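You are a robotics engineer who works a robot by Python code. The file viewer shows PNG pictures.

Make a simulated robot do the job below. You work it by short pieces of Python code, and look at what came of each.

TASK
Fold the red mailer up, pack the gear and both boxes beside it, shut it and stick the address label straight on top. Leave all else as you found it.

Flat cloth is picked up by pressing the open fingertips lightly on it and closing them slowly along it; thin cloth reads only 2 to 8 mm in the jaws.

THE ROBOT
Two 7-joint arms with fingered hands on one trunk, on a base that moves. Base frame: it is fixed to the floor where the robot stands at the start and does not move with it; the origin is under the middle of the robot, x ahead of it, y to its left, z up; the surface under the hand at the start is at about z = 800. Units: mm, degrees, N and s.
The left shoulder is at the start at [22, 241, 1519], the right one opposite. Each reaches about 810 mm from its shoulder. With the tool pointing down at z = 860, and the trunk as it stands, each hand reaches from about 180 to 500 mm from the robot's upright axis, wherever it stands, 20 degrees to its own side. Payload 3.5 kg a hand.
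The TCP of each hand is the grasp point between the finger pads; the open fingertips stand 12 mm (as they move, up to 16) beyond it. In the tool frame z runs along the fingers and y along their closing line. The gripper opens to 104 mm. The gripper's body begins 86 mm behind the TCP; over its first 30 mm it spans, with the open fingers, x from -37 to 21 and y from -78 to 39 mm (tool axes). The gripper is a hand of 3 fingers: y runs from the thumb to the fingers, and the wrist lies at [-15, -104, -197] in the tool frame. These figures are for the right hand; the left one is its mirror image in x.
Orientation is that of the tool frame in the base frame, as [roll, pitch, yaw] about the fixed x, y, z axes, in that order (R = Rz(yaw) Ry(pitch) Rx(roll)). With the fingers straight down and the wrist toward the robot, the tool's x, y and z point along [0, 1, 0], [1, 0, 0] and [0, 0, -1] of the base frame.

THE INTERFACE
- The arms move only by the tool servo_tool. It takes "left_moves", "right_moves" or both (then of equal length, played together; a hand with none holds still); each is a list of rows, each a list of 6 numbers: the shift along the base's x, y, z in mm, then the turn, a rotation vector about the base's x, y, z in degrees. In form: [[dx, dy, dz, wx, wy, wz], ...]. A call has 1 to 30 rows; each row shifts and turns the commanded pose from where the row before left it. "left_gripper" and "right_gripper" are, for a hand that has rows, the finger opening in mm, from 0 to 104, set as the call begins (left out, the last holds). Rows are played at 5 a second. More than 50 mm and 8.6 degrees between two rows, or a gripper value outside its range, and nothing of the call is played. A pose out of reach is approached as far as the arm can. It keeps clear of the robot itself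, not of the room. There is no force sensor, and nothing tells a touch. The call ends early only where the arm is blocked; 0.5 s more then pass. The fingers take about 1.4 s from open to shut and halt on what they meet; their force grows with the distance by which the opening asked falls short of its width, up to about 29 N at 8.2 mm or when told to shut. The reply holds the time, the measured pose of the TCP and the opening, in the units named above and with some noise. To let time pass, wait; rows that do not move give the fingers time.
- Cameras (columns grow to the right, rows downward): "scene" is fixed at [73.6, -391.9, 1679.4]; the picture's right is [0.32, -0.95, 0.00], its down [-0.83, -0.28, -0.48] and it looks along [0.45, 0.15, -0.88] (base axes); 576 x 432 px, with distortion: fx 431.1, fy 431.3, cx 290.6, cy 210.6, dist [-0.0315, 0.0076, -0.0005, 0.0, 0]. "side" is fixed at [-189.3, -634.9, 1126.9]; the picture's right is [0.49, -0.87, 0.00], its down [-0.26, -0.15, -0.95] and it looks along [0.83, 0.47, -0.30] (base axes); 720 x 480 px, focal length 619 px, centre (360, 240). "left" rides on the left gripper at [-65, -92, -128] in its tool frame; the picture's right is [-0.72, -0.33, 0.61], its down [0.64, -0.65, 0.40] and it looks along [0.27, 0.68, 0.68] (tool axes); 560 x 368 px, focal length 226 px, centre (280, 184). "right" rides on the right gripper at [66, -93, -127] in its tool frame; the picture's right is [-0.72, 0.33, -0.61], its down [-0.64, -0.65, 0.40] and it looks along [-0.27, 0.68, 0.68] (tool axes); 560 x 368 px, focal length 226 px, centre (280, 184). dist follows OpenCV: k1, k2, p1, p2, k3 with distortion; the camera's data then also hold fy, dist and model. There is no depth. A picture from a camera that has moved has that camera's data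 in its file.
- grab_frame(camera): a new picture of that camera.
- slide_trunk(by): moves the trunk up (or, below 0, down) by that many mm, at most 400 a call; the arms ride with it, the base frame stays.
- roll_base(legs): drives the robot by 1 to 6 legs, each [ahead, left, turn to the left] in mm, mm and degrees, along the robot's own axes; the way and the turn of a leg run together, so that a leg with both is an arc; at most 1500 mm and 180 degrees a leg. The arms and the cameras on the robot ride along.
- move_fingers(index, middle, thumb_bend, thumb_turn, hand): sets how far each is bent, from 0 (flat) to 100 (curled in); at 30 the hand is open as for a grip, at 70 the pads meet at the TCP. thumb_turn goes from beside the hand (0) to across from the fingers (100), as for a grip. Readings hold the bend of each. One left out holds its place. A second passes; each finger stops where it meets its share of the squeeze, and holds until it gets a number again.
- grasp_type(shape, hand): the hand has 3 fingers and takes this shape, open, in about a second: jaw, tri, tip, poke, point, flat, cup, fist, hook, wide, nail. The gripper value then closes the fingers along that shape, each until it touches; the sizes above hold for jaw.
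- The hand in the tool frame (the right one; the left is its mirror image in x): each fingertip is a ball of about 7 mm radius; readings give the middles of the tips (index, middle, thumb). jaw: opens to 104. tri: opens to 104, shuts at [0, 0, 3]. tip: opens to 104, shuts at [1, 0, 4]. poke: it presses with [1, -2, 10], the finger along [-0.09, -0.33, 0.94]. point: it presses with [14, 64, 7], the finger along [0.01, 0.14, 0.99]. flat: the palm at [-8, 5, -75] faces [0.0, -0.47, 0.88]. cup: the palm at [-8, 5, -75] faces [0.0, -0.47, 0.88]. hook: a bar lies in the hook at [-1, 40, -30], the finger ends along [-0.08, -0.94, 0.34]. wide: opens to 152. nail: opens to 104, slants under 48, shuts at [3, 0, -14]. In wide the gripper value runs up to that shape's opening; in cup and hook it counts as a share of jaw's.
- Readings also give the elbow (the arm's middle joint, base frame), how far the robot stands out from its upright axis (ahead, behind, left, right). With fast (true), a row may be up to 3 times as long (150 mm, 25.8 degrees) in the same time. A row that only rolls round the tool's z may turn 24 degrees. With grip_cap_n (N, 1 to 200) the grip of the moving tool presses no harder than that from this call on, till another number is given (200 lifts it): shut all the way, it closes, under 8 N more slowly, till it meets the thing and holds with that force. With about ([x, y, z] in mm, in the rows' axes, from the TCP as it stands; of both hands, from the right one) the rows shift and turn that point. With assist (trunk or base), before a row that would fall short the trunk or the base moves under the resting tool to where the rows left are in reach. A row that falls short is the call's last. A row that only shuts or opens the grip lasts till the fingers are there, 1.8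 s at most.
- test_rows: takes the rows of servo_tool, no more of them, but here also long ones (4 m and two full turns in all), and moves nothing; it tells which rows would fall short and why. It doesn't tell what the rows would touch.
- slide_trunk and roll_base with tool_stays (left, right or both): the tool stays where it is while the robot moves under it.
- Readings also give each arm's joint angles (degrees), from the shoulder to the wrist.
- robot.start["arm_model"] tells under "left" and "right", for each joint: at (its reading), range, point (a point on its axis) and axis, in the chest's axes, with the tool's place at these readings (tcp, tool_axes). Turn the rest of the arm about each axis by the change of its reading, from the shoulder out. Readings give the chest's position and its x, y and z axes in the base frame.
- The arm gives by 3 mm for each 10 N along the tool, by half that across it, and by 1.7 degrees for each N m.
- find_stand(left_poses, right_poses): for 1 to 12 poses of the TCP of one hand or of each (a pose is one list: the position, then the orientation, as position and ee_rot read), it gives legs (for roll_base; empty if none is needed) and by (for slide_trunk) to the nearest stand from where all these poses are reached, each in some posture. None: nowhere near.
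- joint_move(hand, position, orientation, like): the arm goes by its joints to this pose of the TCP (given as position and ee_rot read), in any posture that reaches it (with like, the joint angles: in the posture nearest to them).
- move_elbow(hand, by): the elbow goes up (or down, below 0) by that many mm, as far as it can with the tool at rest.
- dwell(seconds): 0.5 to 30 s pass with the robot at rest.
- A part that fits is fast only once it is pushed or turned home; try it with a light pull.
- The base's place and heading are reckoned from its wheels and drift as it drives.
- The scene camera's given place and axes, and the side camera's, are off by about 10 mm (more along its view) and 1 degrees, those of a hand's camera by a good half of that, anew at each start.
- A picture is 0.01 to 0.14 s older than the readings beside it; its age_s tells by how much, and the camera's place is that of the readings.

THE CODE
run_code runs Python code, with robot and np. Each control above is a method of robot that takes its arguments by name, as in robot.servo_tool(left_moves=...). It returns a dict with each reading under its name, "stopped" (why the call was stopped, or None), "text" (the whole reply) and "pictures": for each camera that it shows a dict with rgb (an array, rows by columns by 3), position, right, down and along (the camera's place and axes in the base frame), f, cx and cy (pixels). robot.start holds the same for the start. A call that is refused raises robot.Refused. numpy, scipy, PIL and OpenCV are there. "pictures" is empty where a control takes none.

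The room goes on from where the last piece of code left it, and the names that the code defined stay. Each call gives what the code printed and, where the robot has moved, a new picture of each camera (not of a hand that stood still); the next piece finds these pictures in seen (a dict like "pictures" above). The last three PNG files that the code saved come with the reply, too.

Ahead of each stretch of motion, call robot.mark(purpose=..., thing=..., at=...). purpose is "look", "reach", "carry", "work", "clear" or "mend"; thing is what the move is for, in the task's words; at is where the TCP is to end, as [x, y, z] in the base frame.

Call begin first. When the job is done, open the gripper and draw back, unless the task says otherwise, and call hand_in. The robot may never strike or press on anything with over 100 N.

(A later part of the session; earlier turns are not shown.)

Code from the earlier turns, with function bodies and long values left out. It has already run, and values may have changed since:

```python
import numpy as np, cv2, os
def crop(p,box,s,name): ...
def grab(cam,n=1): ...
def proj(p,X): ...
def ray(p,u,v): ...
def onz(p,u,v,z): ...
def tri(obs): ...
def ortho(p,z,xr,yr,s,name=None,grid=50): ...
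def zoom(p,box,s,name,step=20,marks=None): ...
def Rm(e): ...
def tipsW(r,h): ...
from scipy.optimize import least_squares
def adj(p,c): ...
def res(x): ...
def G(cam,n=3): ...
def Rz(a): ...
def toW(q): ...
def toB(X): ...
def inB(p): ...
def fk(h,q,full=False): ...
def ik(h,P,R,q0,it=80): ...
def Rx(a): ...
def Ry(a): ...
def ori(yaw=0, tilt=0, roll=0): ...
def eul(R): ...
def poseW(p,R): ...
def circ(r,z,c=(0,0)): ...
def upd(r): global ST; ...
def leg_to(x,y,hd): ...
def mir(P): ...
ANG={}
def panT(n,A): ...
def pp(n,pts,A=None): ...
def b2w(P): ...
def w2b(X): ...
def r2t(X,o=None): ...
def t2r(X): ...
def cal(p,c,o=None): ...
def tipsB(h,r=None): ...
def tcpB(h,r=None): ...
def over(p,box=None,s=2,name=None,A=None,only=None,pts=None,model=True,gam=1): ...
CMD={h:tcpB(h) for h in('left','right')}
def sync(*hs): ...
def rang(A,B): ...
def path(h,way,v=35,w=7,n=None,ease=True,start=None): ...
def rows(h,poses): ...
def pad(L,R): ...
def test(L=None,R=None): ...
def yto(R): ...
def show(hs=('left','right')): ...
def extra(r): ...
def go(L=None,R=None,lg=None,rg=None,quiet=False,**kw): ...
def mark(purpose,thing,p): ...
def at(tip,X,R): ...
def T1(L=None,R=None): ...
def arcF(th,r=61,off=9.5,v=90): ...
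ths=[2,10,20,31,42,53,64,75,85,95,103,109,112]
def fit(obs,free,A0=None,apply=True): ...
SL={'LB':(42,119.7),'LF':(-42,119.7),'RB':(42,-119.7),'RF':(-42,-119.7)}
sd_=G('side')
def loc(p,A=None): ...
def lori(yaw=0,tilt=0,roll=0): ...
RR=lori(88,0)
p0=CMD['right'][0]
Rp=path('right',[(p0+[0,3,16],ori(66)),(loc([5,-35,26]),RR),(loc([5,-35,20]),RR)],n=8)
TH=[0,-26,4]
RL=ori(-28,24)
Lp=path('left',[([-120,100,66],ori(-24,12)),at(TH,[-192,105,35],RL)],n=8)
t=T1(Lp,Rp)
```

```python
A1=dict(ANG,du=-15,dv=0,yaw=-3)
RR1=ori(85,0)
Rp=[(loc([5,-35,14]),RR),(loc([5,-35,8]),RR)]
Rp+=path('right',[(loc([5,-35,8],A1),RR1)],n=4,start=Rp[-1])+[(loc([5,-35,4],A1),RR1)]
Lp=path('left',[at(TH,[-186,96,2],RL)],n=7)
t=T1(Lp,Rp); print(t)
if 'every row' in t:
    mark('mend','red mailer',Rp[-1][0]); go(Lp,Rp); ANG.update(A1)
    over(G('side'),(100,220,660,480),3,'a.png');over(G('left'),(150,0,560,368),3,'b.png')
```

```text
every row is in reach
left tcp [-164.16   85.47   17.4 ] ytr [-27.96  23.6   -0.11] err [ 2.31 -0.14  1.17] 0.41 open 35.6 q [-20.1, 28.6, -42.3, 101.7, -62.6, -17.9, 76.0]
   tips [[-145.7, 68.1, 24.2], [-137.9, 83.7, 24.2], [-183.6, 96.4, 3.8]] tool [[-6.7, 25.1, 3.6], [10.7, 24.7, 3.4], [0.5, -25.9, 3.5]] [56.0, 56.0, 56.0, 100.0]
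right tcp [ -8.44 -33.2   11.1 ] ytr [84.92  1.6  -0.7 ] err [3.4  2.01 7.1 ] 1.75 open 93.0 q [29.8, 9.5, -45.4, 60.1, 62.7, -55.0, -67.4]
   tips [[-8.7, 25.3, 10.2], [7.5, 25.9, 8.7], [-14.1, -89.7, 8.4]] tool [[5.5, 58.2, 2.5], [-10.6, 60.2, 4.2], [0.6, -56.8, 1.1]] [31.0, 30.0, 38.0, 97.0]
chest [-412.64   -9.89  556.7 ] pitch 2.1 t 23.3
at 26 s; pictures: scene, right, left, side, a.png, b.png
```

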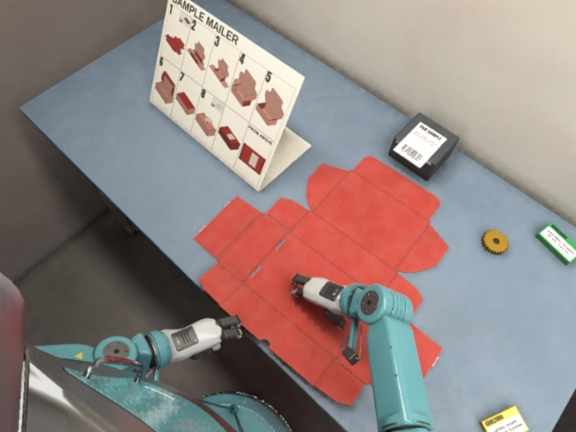

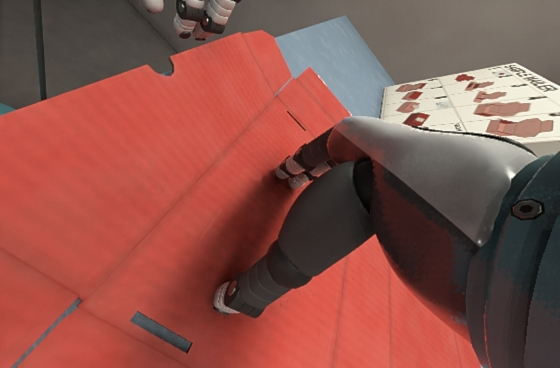

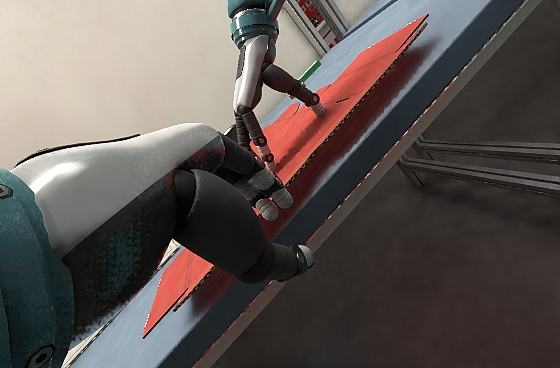

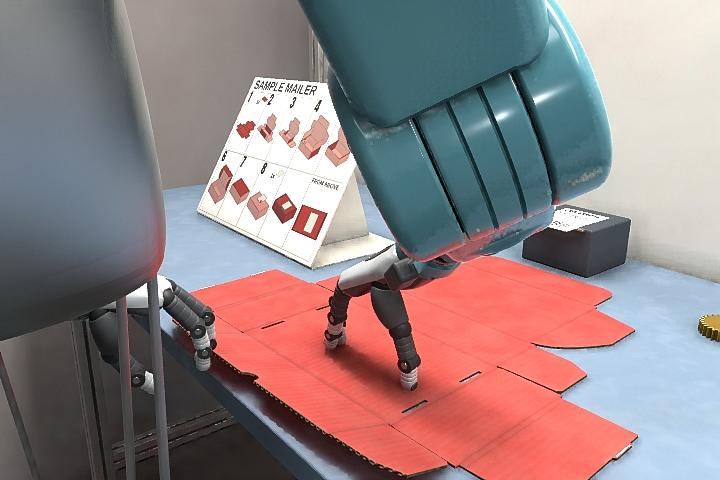

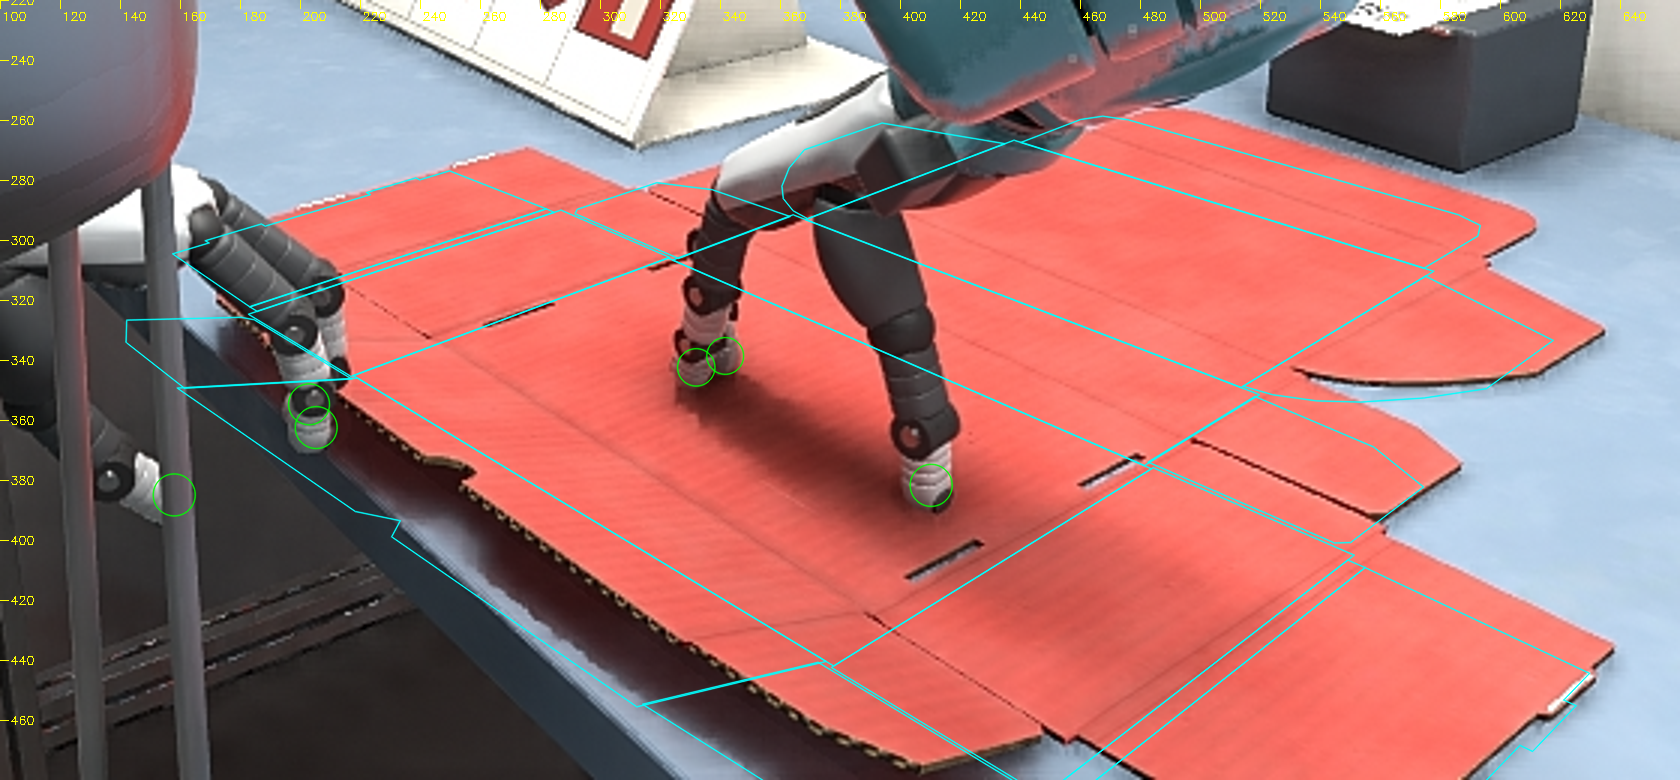

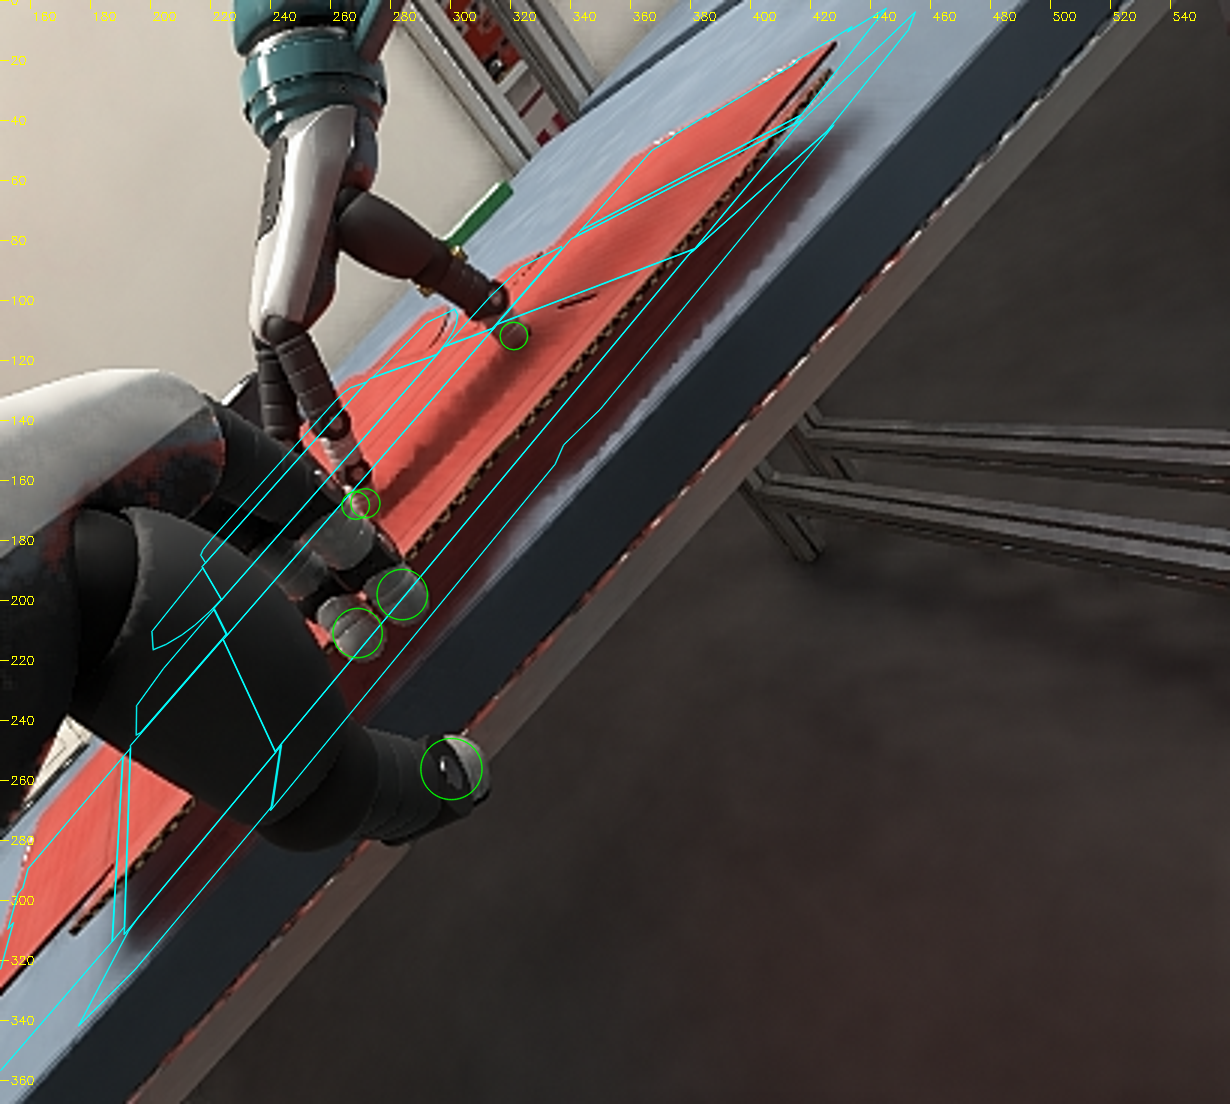

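```python
ANG.update(du=18.6,dv=1.9,yaw=-6.1)
def unloc(P,A=None):
    R,t=panT('base',ANG if A is None else A); return (np.array(P)-t)@R
RR=lori(90,0)
Rp=[(CMD['right'][0]+[0,0,11],CMD['right'][1]),(loc([-8,-35,17]),lori(90.5)),(loc([5,-35,15]),RR),(loc([6,-35,8]),RR),(loc([6,-35,3.5]),RR)]
TH=[0.5,-25.9,3.5]; RL=lori(-22,25)
Lp=[at(TH,loc(p),RL) for p in([-205,72,13],[-192,72,19],[-176,72,15],[-163,72,11.5],[-152,72,11],[-143,72,11],[-136,72,13.5])]
for th in(33,44,55,65):
    k=(th-33)/(112-33); Lp.append(at(TH,loc(arcF(th,56,9.5,72)),lori(-22+22*k,25-25*k)))
t=T1(Lp,Rp); print(t)
if 'every row' in t:
    mark('work','red mailer',Lp[-1][0]); go(Lp,Rp); ANG['F']=65
    over(G('side'),(100,220,660,480),3,'a.png');over(G('left'),(150,0,560,368),3,'b.png')
```

```text
every row is in reach
left tcp [-62.63  78.27  55.2 ] ytr [-19.2  14.8   0. ] err [ 0.13  1.25 -2.57] 0.07 open 34.6 q [6.8, 30.5, -57.1, 105.6, -21.8, -45.4, 57.8]
   tips [[-41.0, 63.7, 58.1], [-35.7, 80.2, 58.2], [-86.4, 87.8, 44.2]] tool [[-6.7, 25.1, 3.6], [10.7, 24.7, 3.4], [1.2, -27.5, 4.1]] [56.0, 56.0, 57.0, 100.0]
right tcp [ 22.94 -30.36  12.3 ] ytr [84.01  1.4  -0.4 ] err [2.09 3.18 8.8 ] 1.46 open 93.1 q [35.4, 5.2, -43.8, 48.3, 65.3, -54.7, -72.9]
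   tips [[23.6, 28.1, 11.2], [41.1, 29.4, 9.6], [16.5, -86.6, 9.9]] tool [[5.5, 58.2, 2.5], [-11.8, 61.2, 4.3], [0.5, -56.6, 1.0]] [31.0, 29.0, 38.0, 97.0]
chest [-412.86   -9.43  555.7 ] pitch 2.1 t 31.1
at 34 s; pictures: scene, right, left, side, a.png, b.png
```

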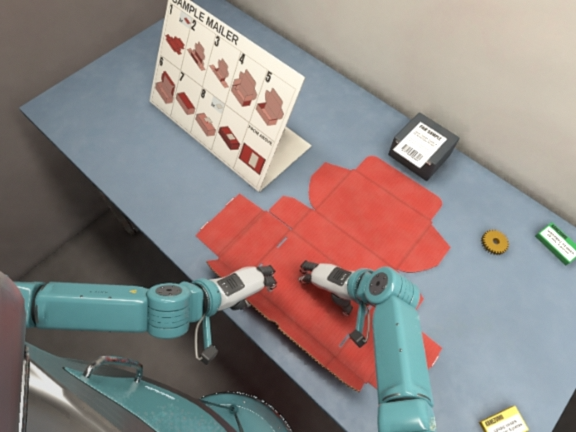

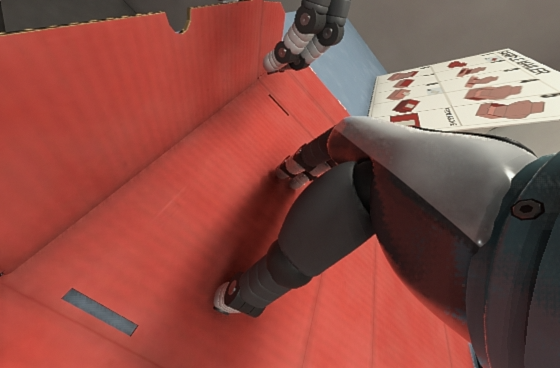

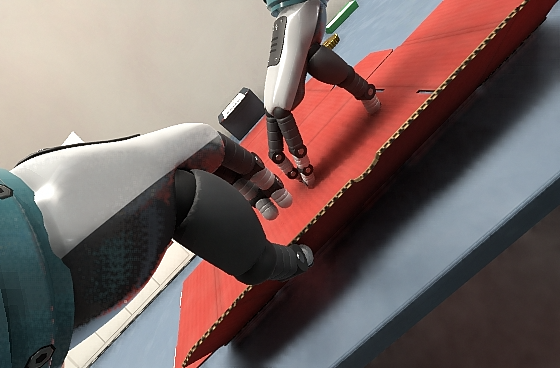

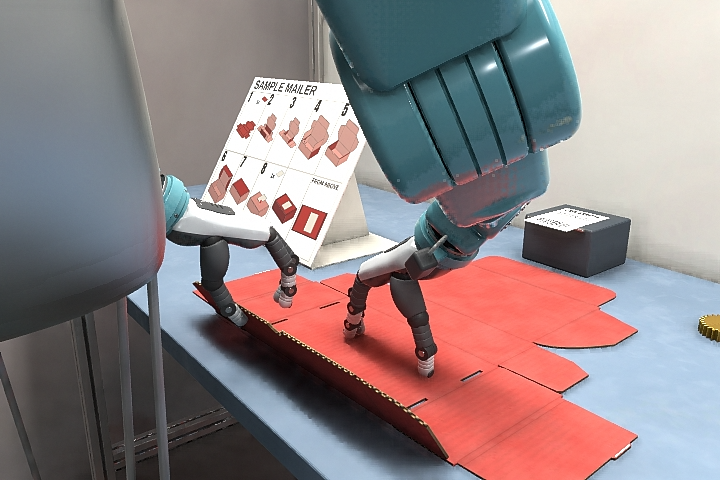

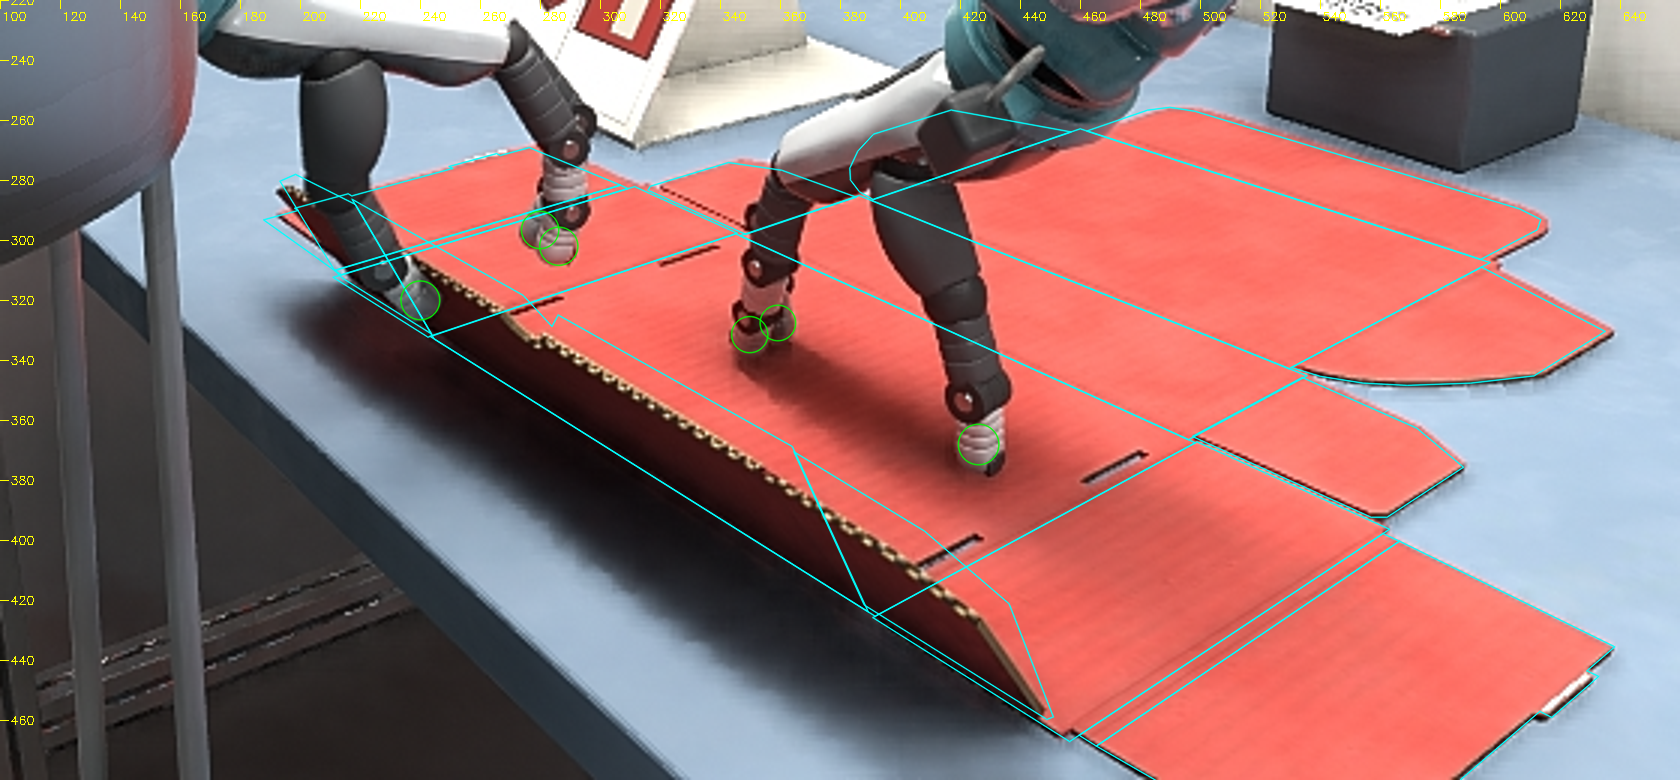

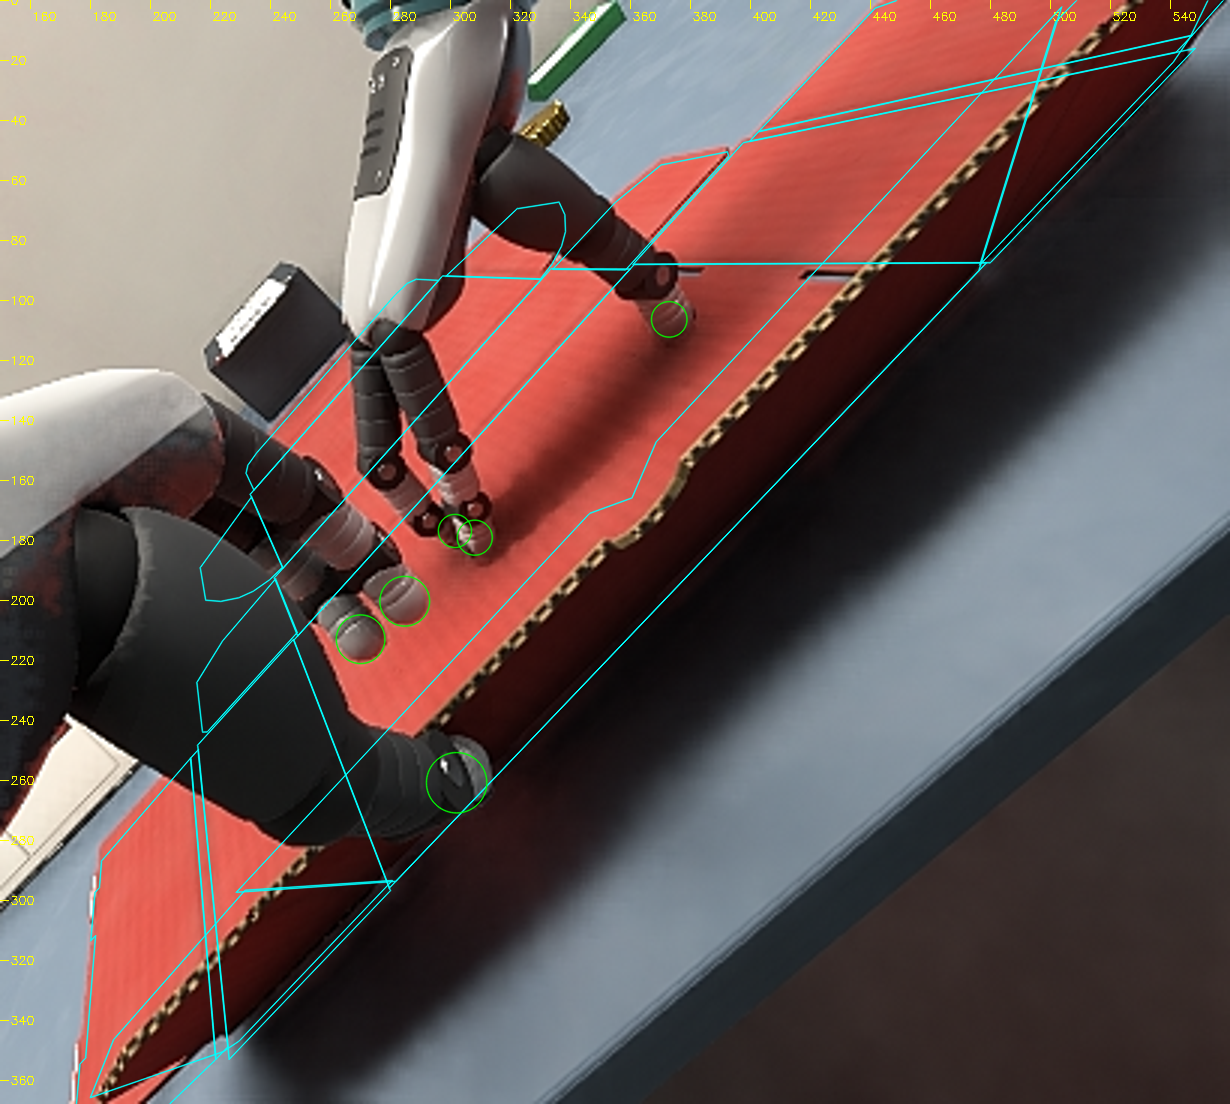

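```python
sd_=G('side'); lf=G('left'); rt=G('right')
fit([(sd_,'base',SL['LB'],(330,305.3)),(sd_,'base',SL['RB'],(471.7,375.7)),(sd_,'iL',(73.5,281.5),(279,268.7)),(sd_,'iR',(73.5,-281.5),(638,436.3)),(sd_,'dR',(280,-181),(637.7,330)),
(sd_,'eFL',(-136.5,198.5),(193.3,283)),(sd_,'eFR',(-136.5,-198.5),(426.7,426.7)),(sd_,'F',(-155,10),(266.7,325)),(sd_,'F',(-155,-10),(282.7,332.7))],['du','dv','yaw','F'])
print(unloc(tipsB('left')),unloc(tipsB('right')))
over(rt,None,2.5,'a.png');over(G('scene'),(170,140,470,432),4,'c.png')
```

```text
{'du': (22.9, 0.7), 'dv': (2.7, 0.4), 'yaw': (-7.0, 0.1), 'F': (55.7, 0.5)} res [0.4 0.2 2.  1.  0.8 1.5 1.3 1.  4.1]
[[ -70.88   52.75   58.13]
 [ -67.61   69.85   58.22]
 [-118.77   71.23   44.21]] [[ -2.44  25.31  11.18]
 [ 14.82  28.64   9.58]
 [  4.47 -89.39   9.91]]
at 40 s; pictures: a.png, c.png
```

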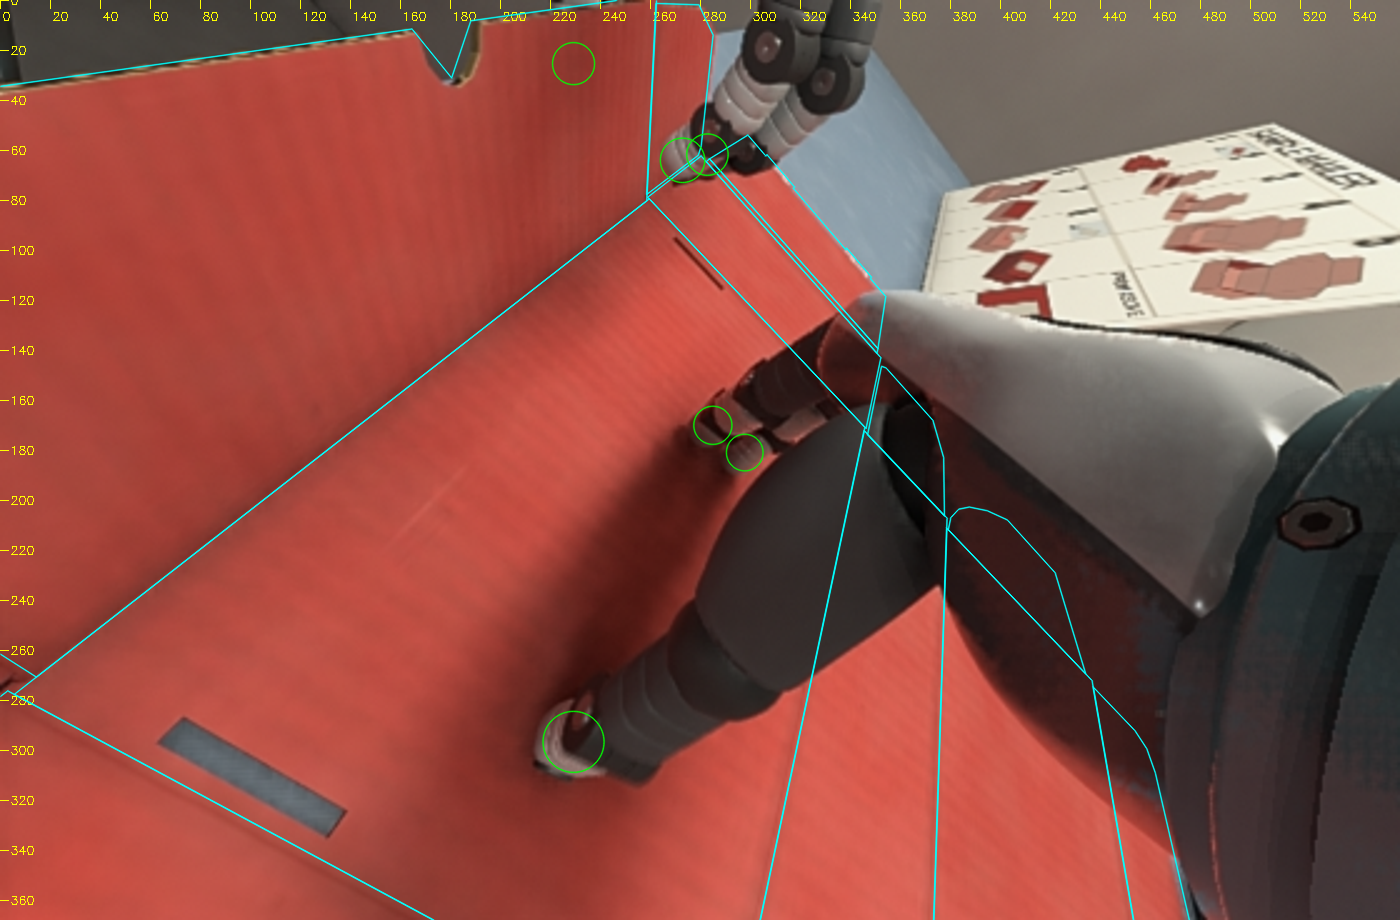

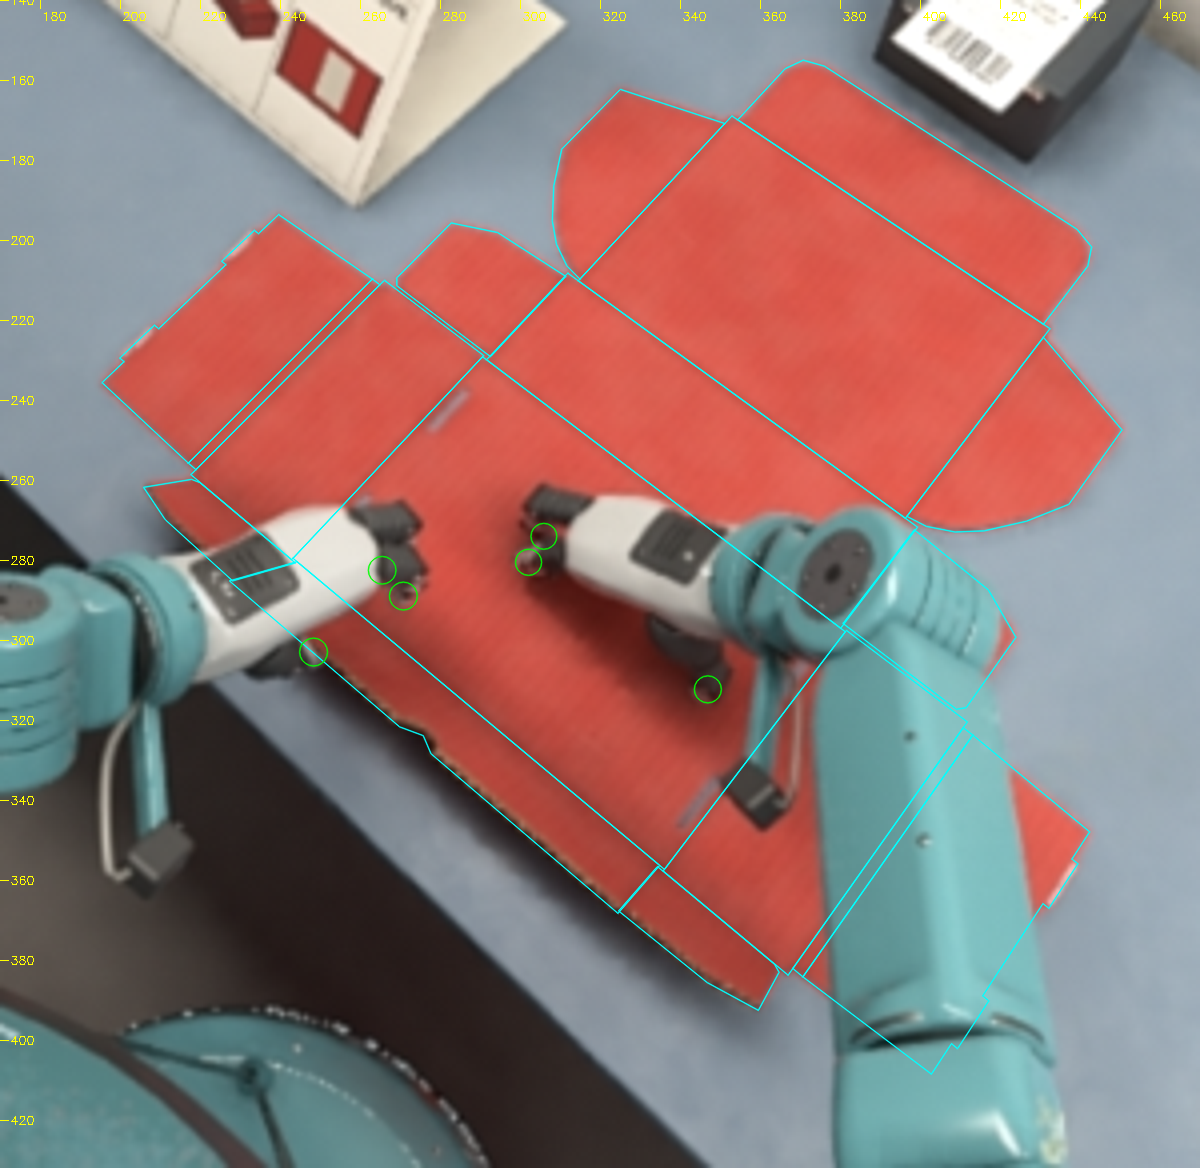

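```python
Lp=[]
for th in(66,77,88,98,107,113,116):
    k=(th-56)/(116-56); Lp.append(at(TH,loc(arcF(th,58,7.5,71)),lori(-12+12*k,15-17*k)))
t=T1(Lp); print(t)
if 'every row' in t:
    mark('work','red mailer',Lp[-1][0]); go(Lp); show(['right']); ANG['F']=116
    over(G('side'),(100,220,660,480),3,'a.png');over(G('left'),(150,0,560,368),3,'b.png')
```

```text
every row is in reach
left tcp [-2.27 75.79 59.8 ] ytr [-7.  -2.1 -0.1] err [ 1.32 -1.19  0.79] 0.15 open 34.5 q [21.9, 19.9, -54.5, 94.2, 1.4, -65.9, 50.3]
   tips [[21.7, 66.1, 55.3], [23.4, 83.4, 55.5], [-27.6, 80.0, 57.4]] tool [[-6.7, 25.1, 3.6], [10.7, 24.7, 3.4], [1.1, -25.6, 3.3]] [56.0, 56.0, 57.0, 100.0]
chest [-412.48   -8.82  554.7 ] pitch 2.1 t 44.4
right tcp [ 25.24 -30.96  12.  ] ytr [83.71  1.4  -0.6 ] err [4.39 2.58 8.5 ] 1.54 open 91.2 q [35.5, 5.1, -43.8, 48.3, 65.2, -54.6, -72.7]
   tips [[26.2, 27.5, 10.9], [42.1, 27.4, 9.7], [18.2, -84.8, 9.5]] tool [[5.5, 58.2, 2.5], [-10.3, 59.8, 3.9], [1.1, -54.3, 1.2]] [31.0, 30.0, 38.0, 97.0]
chest [-412.48   -8.82  554.7 ] pitch 2.1 t 44.4
at 47 s; pictures: scene, left, side, a.png, b.png
```

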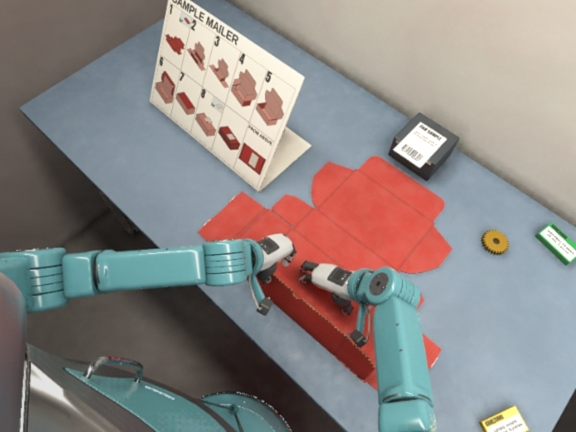

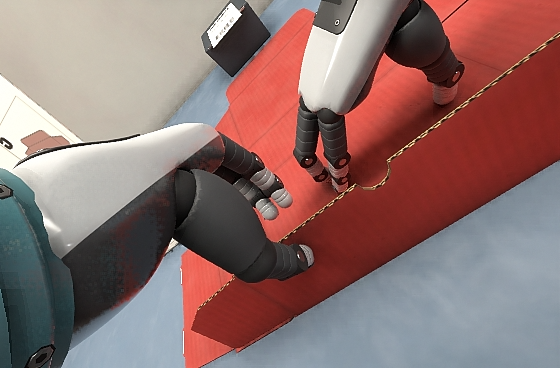

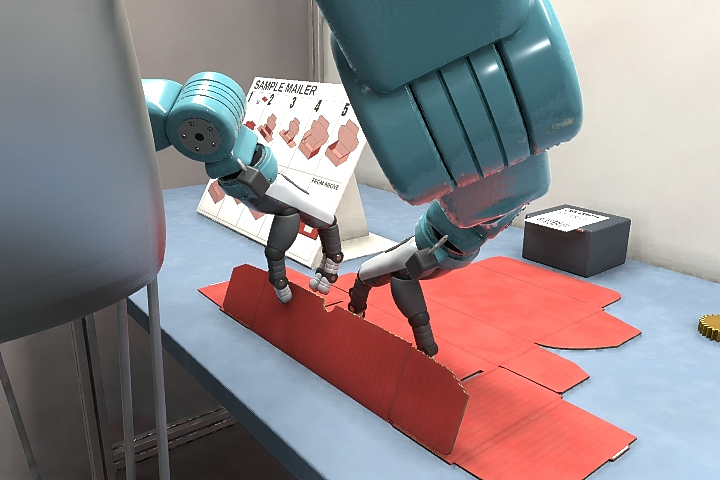

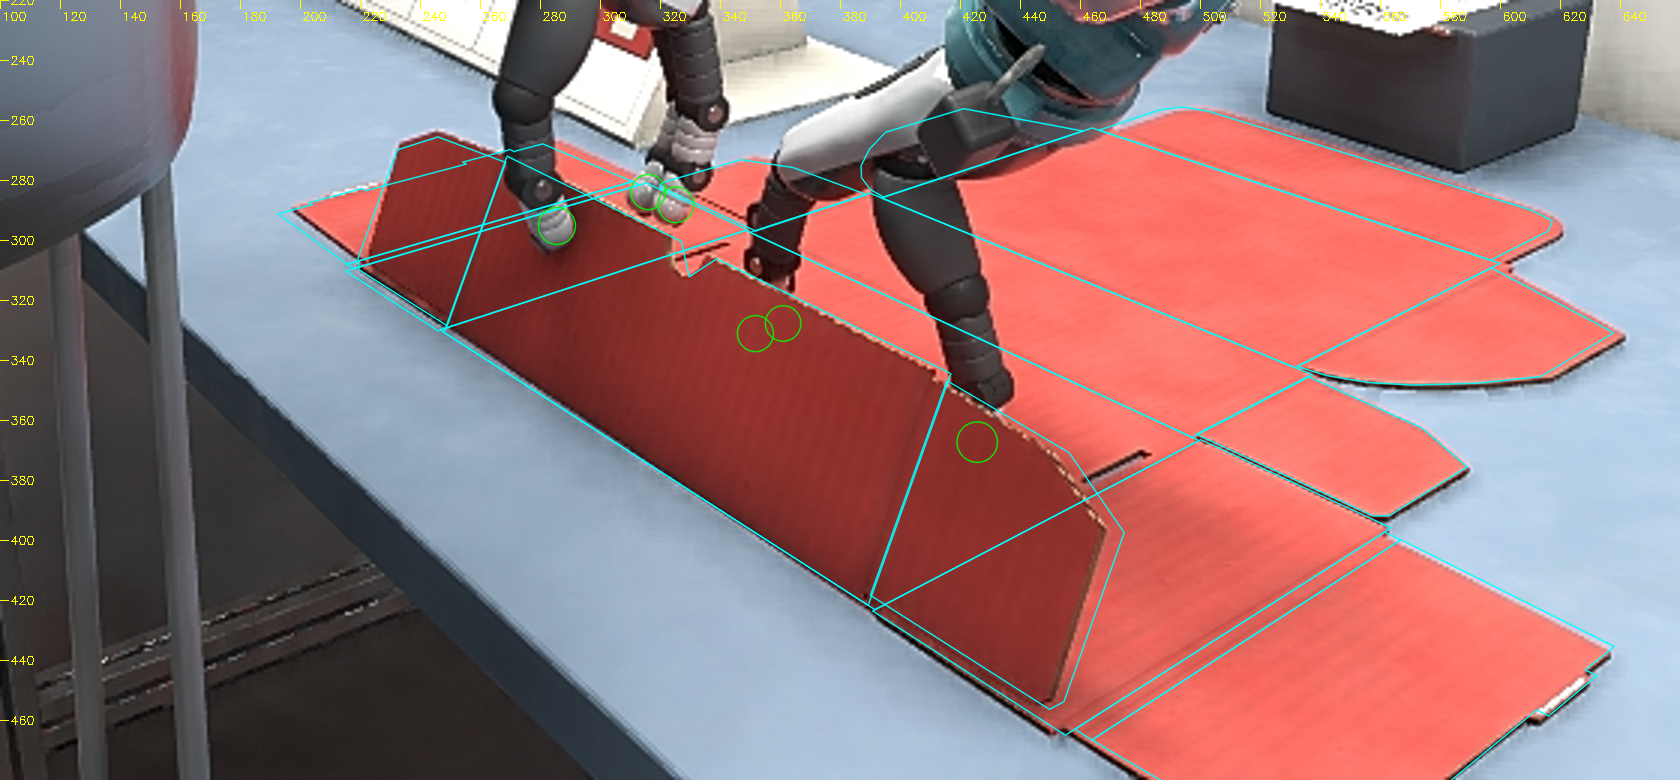

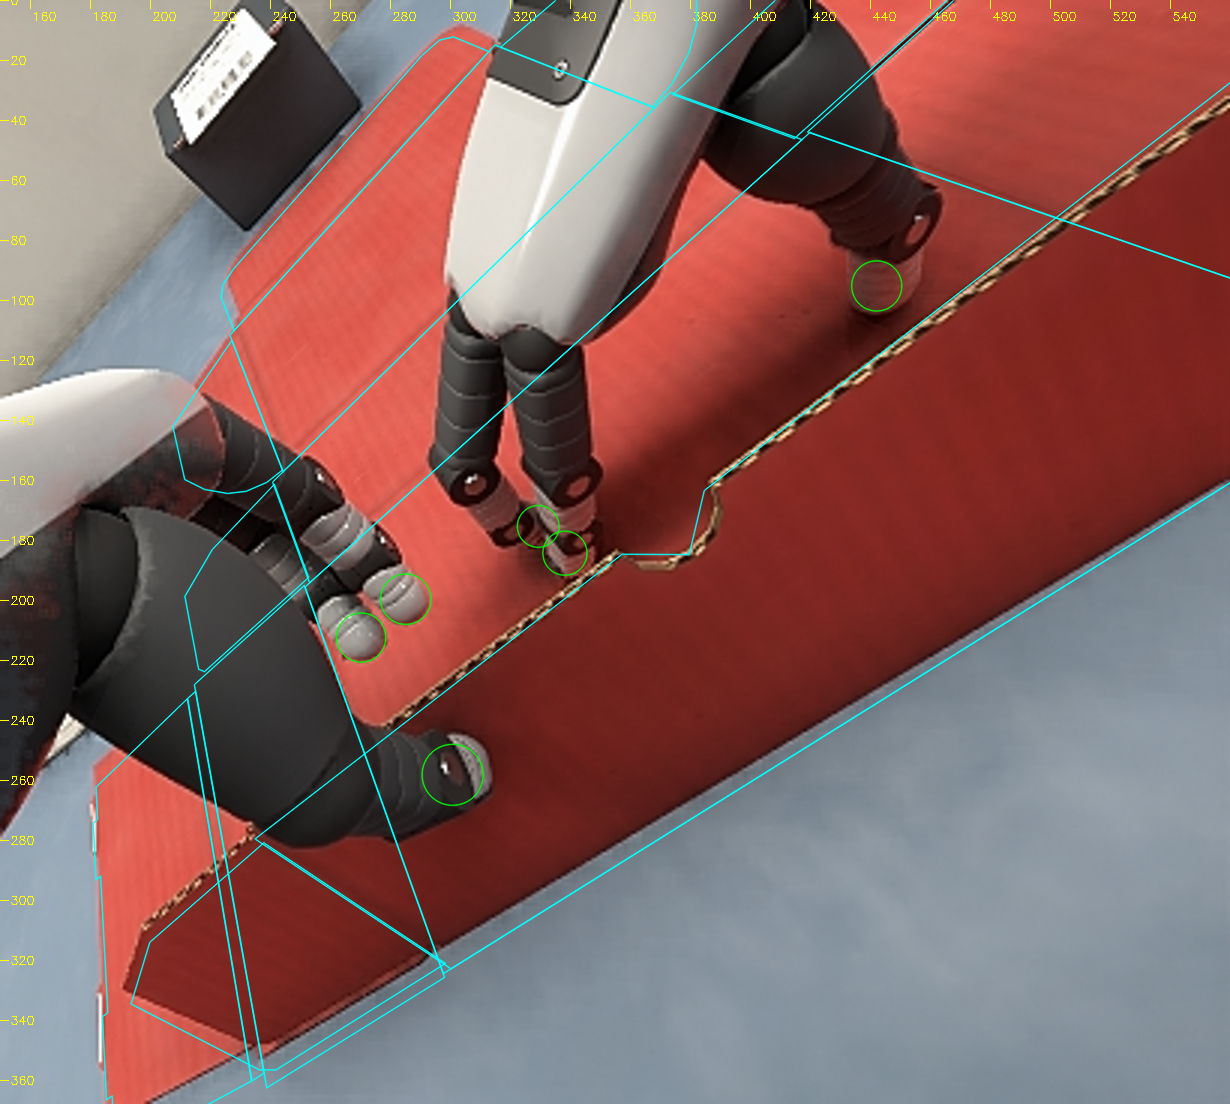

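```python
sd_=G('side'); lf=G('left')
def Z(box,s): return lambda x,y:(box[0]+x/s,box[1]+y/s)
z=Z((100,220),3); zl=Z((150,0),3)
fit([(sd_,'iL',(-73.5,281.5),z(292,207)),(sd_,'iR',(73.5,-281.5),z(1611,652)),(sd_,'dR',(280,-181),z(1625,335)),(sd_,'dR',(221,-181),z(1553,377)),(sd_,'oR',(-81,-203),z(1058,735)),
(sd_,'eFL',(-136.5,198.5),z(399,143)),(sd_,'eFR',(-136.5,-198.5),z(1106,528)),(sd_,'F',(-155,10),z(672,236)),(sd_,'F',(-155,-10),z(716,258)),(lf,'F',(-155,10),zl(618,553)),(lf,'F',(-155,-10),zl(712,483)),(lf,'eFL',(-136.5,198.5),zl(123,988))],['du','dv','yaw','F'])
print(unloc(tipsB('left')))
Lp=path('left',[at(TH,loc(arcF(95,56,8,71)),lori(0,0)),at(TH,loc([-110,71,50]),lori(0,0))],n=4)
mark('work','red mailer',Lp[-1][0]); go(Lp); ANG['F']=88
over(G('side'),(100,220,660,480),3,'a.png');over(G('left'),(150,0,560,368),3,'b.png')
```

```text
{'du': (25.8, 0.4), 'dv': (2.0, 0.3), 'yaw': (-8.1, 0.1), 'F': (112.9, 0.6)} res [0.6 1.4 1.  1.4 0.4 1.6 2.6 2.2 1.7 1.  4.5 1. ]
[[-13.04  62.84  55.29]
 [-13.76  80.23  55.48]
 [-63.83  69.69  57.44]]
left tcp [-45.18  84.    53.7 ] ytr [-8.  -0.2 -0.1] err [2.42 0.35 0.2 ] 0.24 open 35.6 q [14.8, 24.1, -55.3, 102.4, -4.7, -65.2, 53.3]
   tips [[-21.3, 73.9, 50.0], [-19.2, 91.2, 50.2], [-70.0, 87.4, 52.0]] tool [[-6.7, 25.1, 3.6], [10.7, 24.7, 3.4], [-0.1, -25.0, 1.8]] [56.0, 56.0, 55.0, 100.0]
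chest [-412.02   -8.61  554.7 ] pitch 2.1 t 52.5
at 55 s; pictures: scene, left, side, a.png, b.png
```

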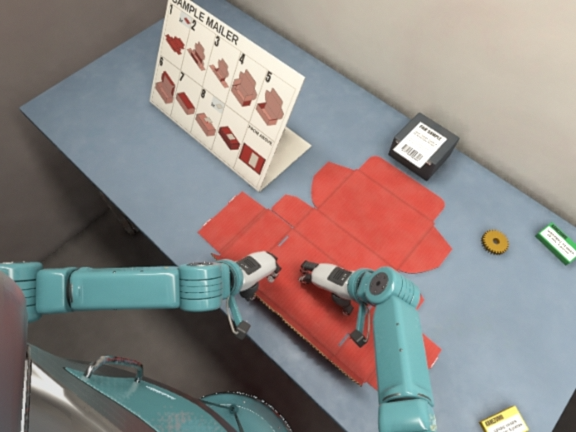

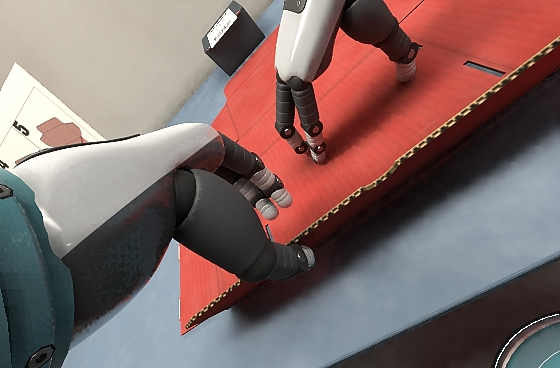

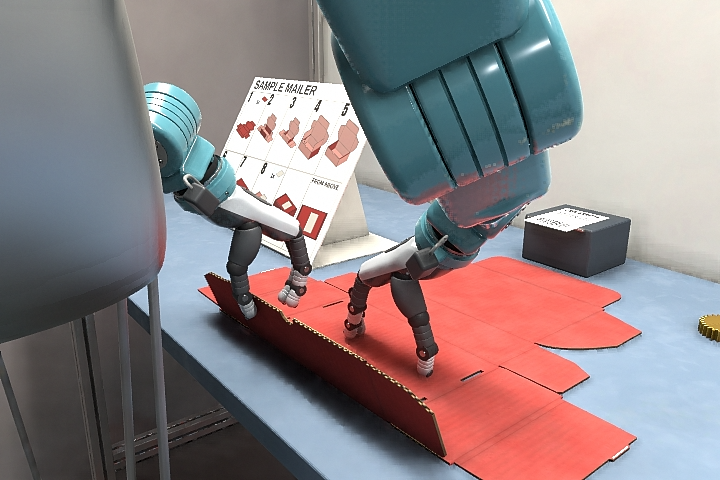

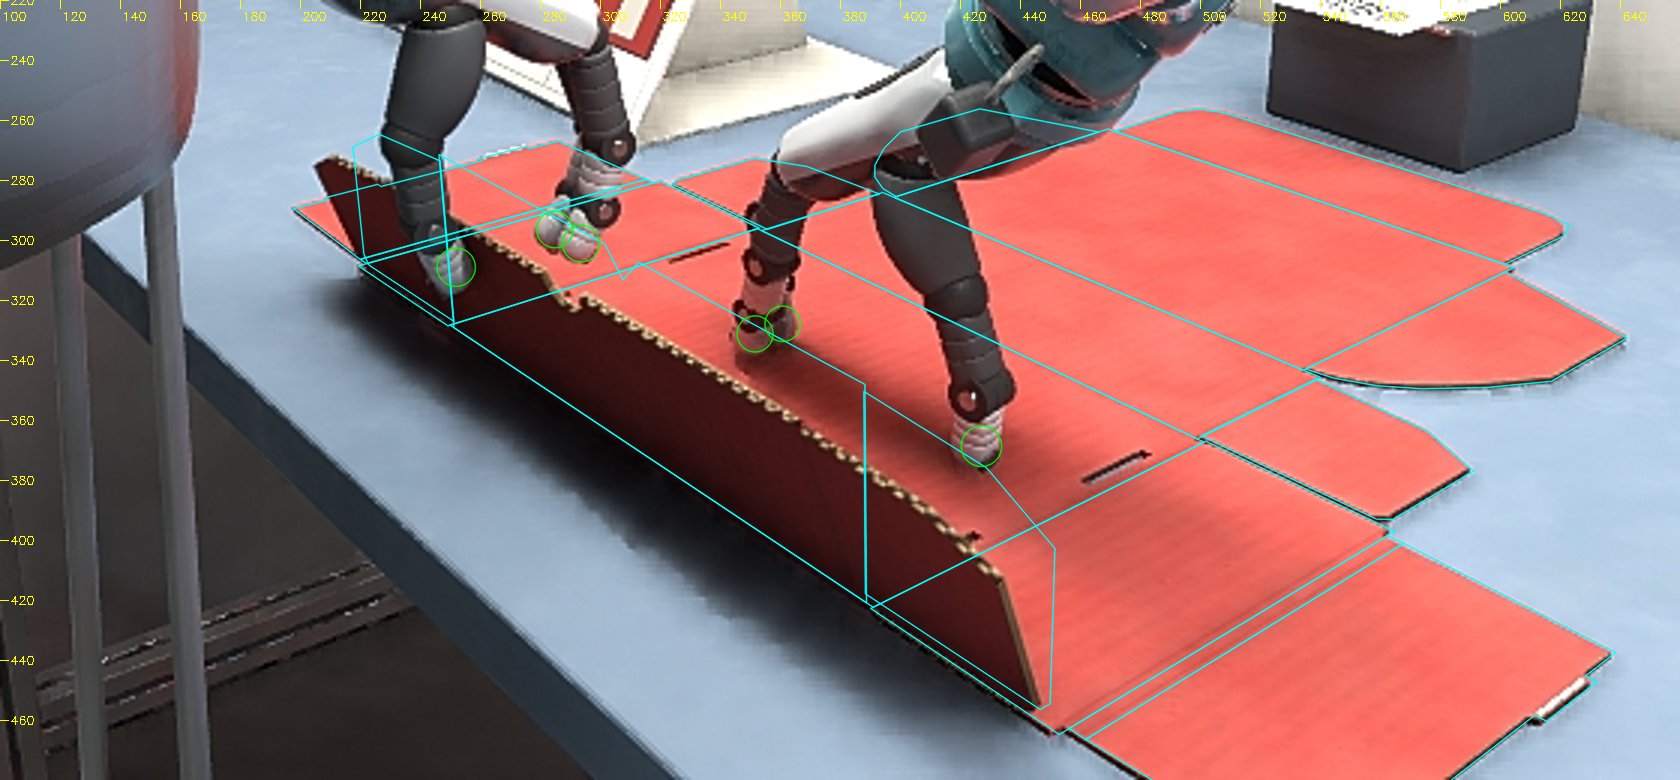

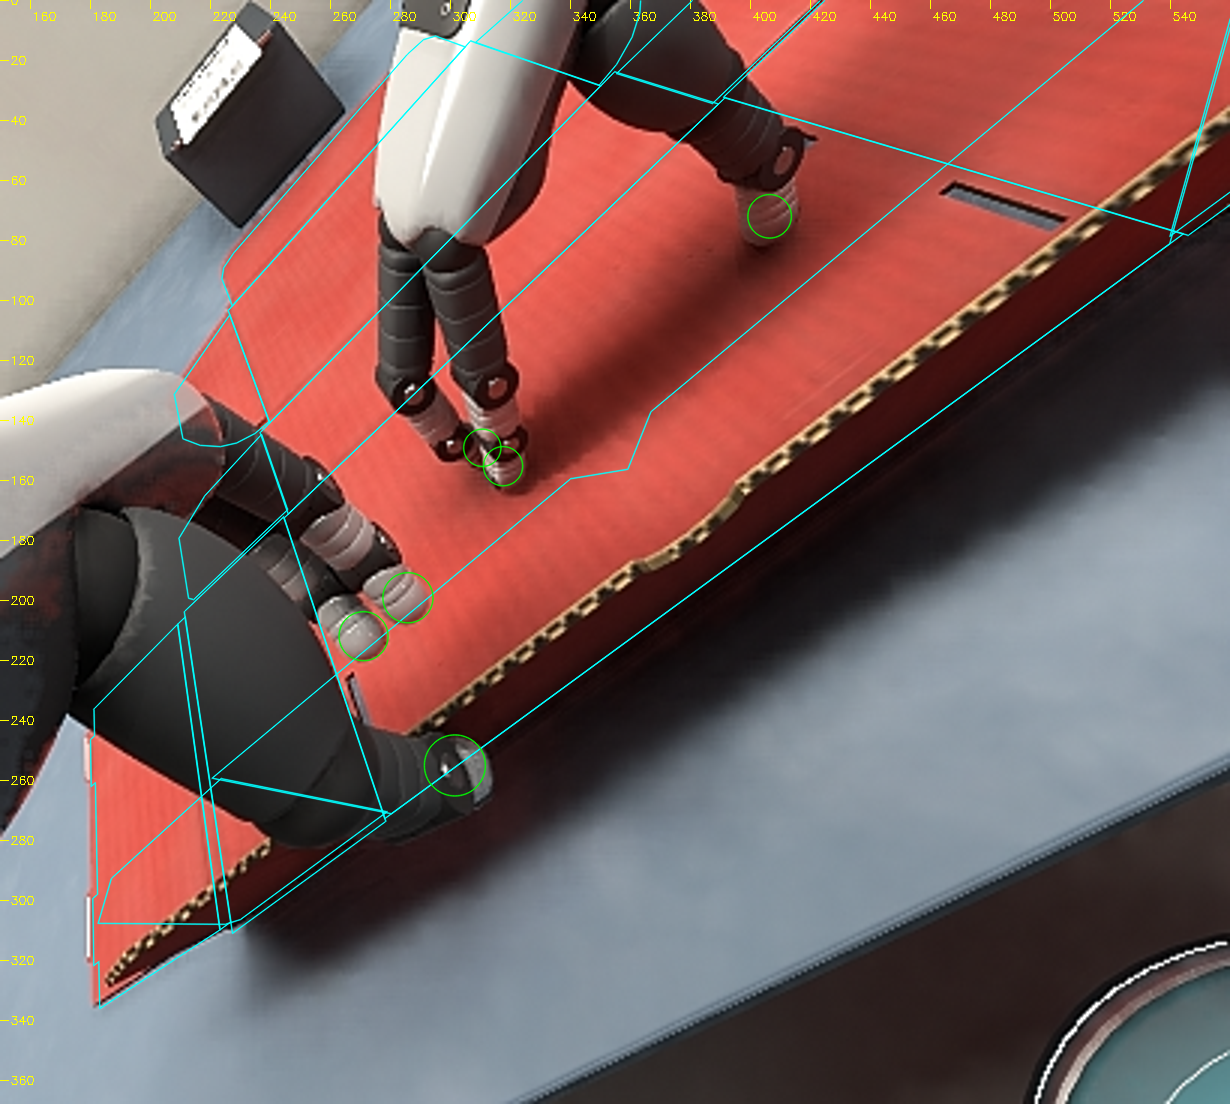

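```python
Lp=path('left',[at(TH,loc(arcF(52,57,9,71)),lori(-5,8)),at(TH,loc(arcF(38,58,10,71)),lori(-12,15))],n=4)
print(T1(Lp))
mark('work','red mailer',Lp[-1][0]); go(Lp); ANG['F']=50
over(G('side'),(100,220,660,480),3,'a.png');over(G('left'),(150,0,560,368),3,'b.png')
```

```text
every row is in reach
left tcp [-70.64  80.91  39.8 ] ytr [-20.37  14.9   -0.1 ] err [ 1.7  -1.21  0.89] 0.36 open 34.9 q [6.1, 31.2, -58.3, 102.9, -24.9, -41.9, 60.9]
   tips [[-49.4, 65.9, 42.8], [-43.7, 82.3, 42.8], [-93.6, 89.4, 29.7]] tool [[-6.7, 25.1, 3.6], [10.7, 24.7, 3.4], [0.0, -26.3, 3.5]] [56.0, 56.0, 57.0, 100.0]
chest [-411.46   -8.79  556.4 ] pitch 2.1 t 58.7
at 62 s; pictures: scene, left, side, a.png, b.png
```

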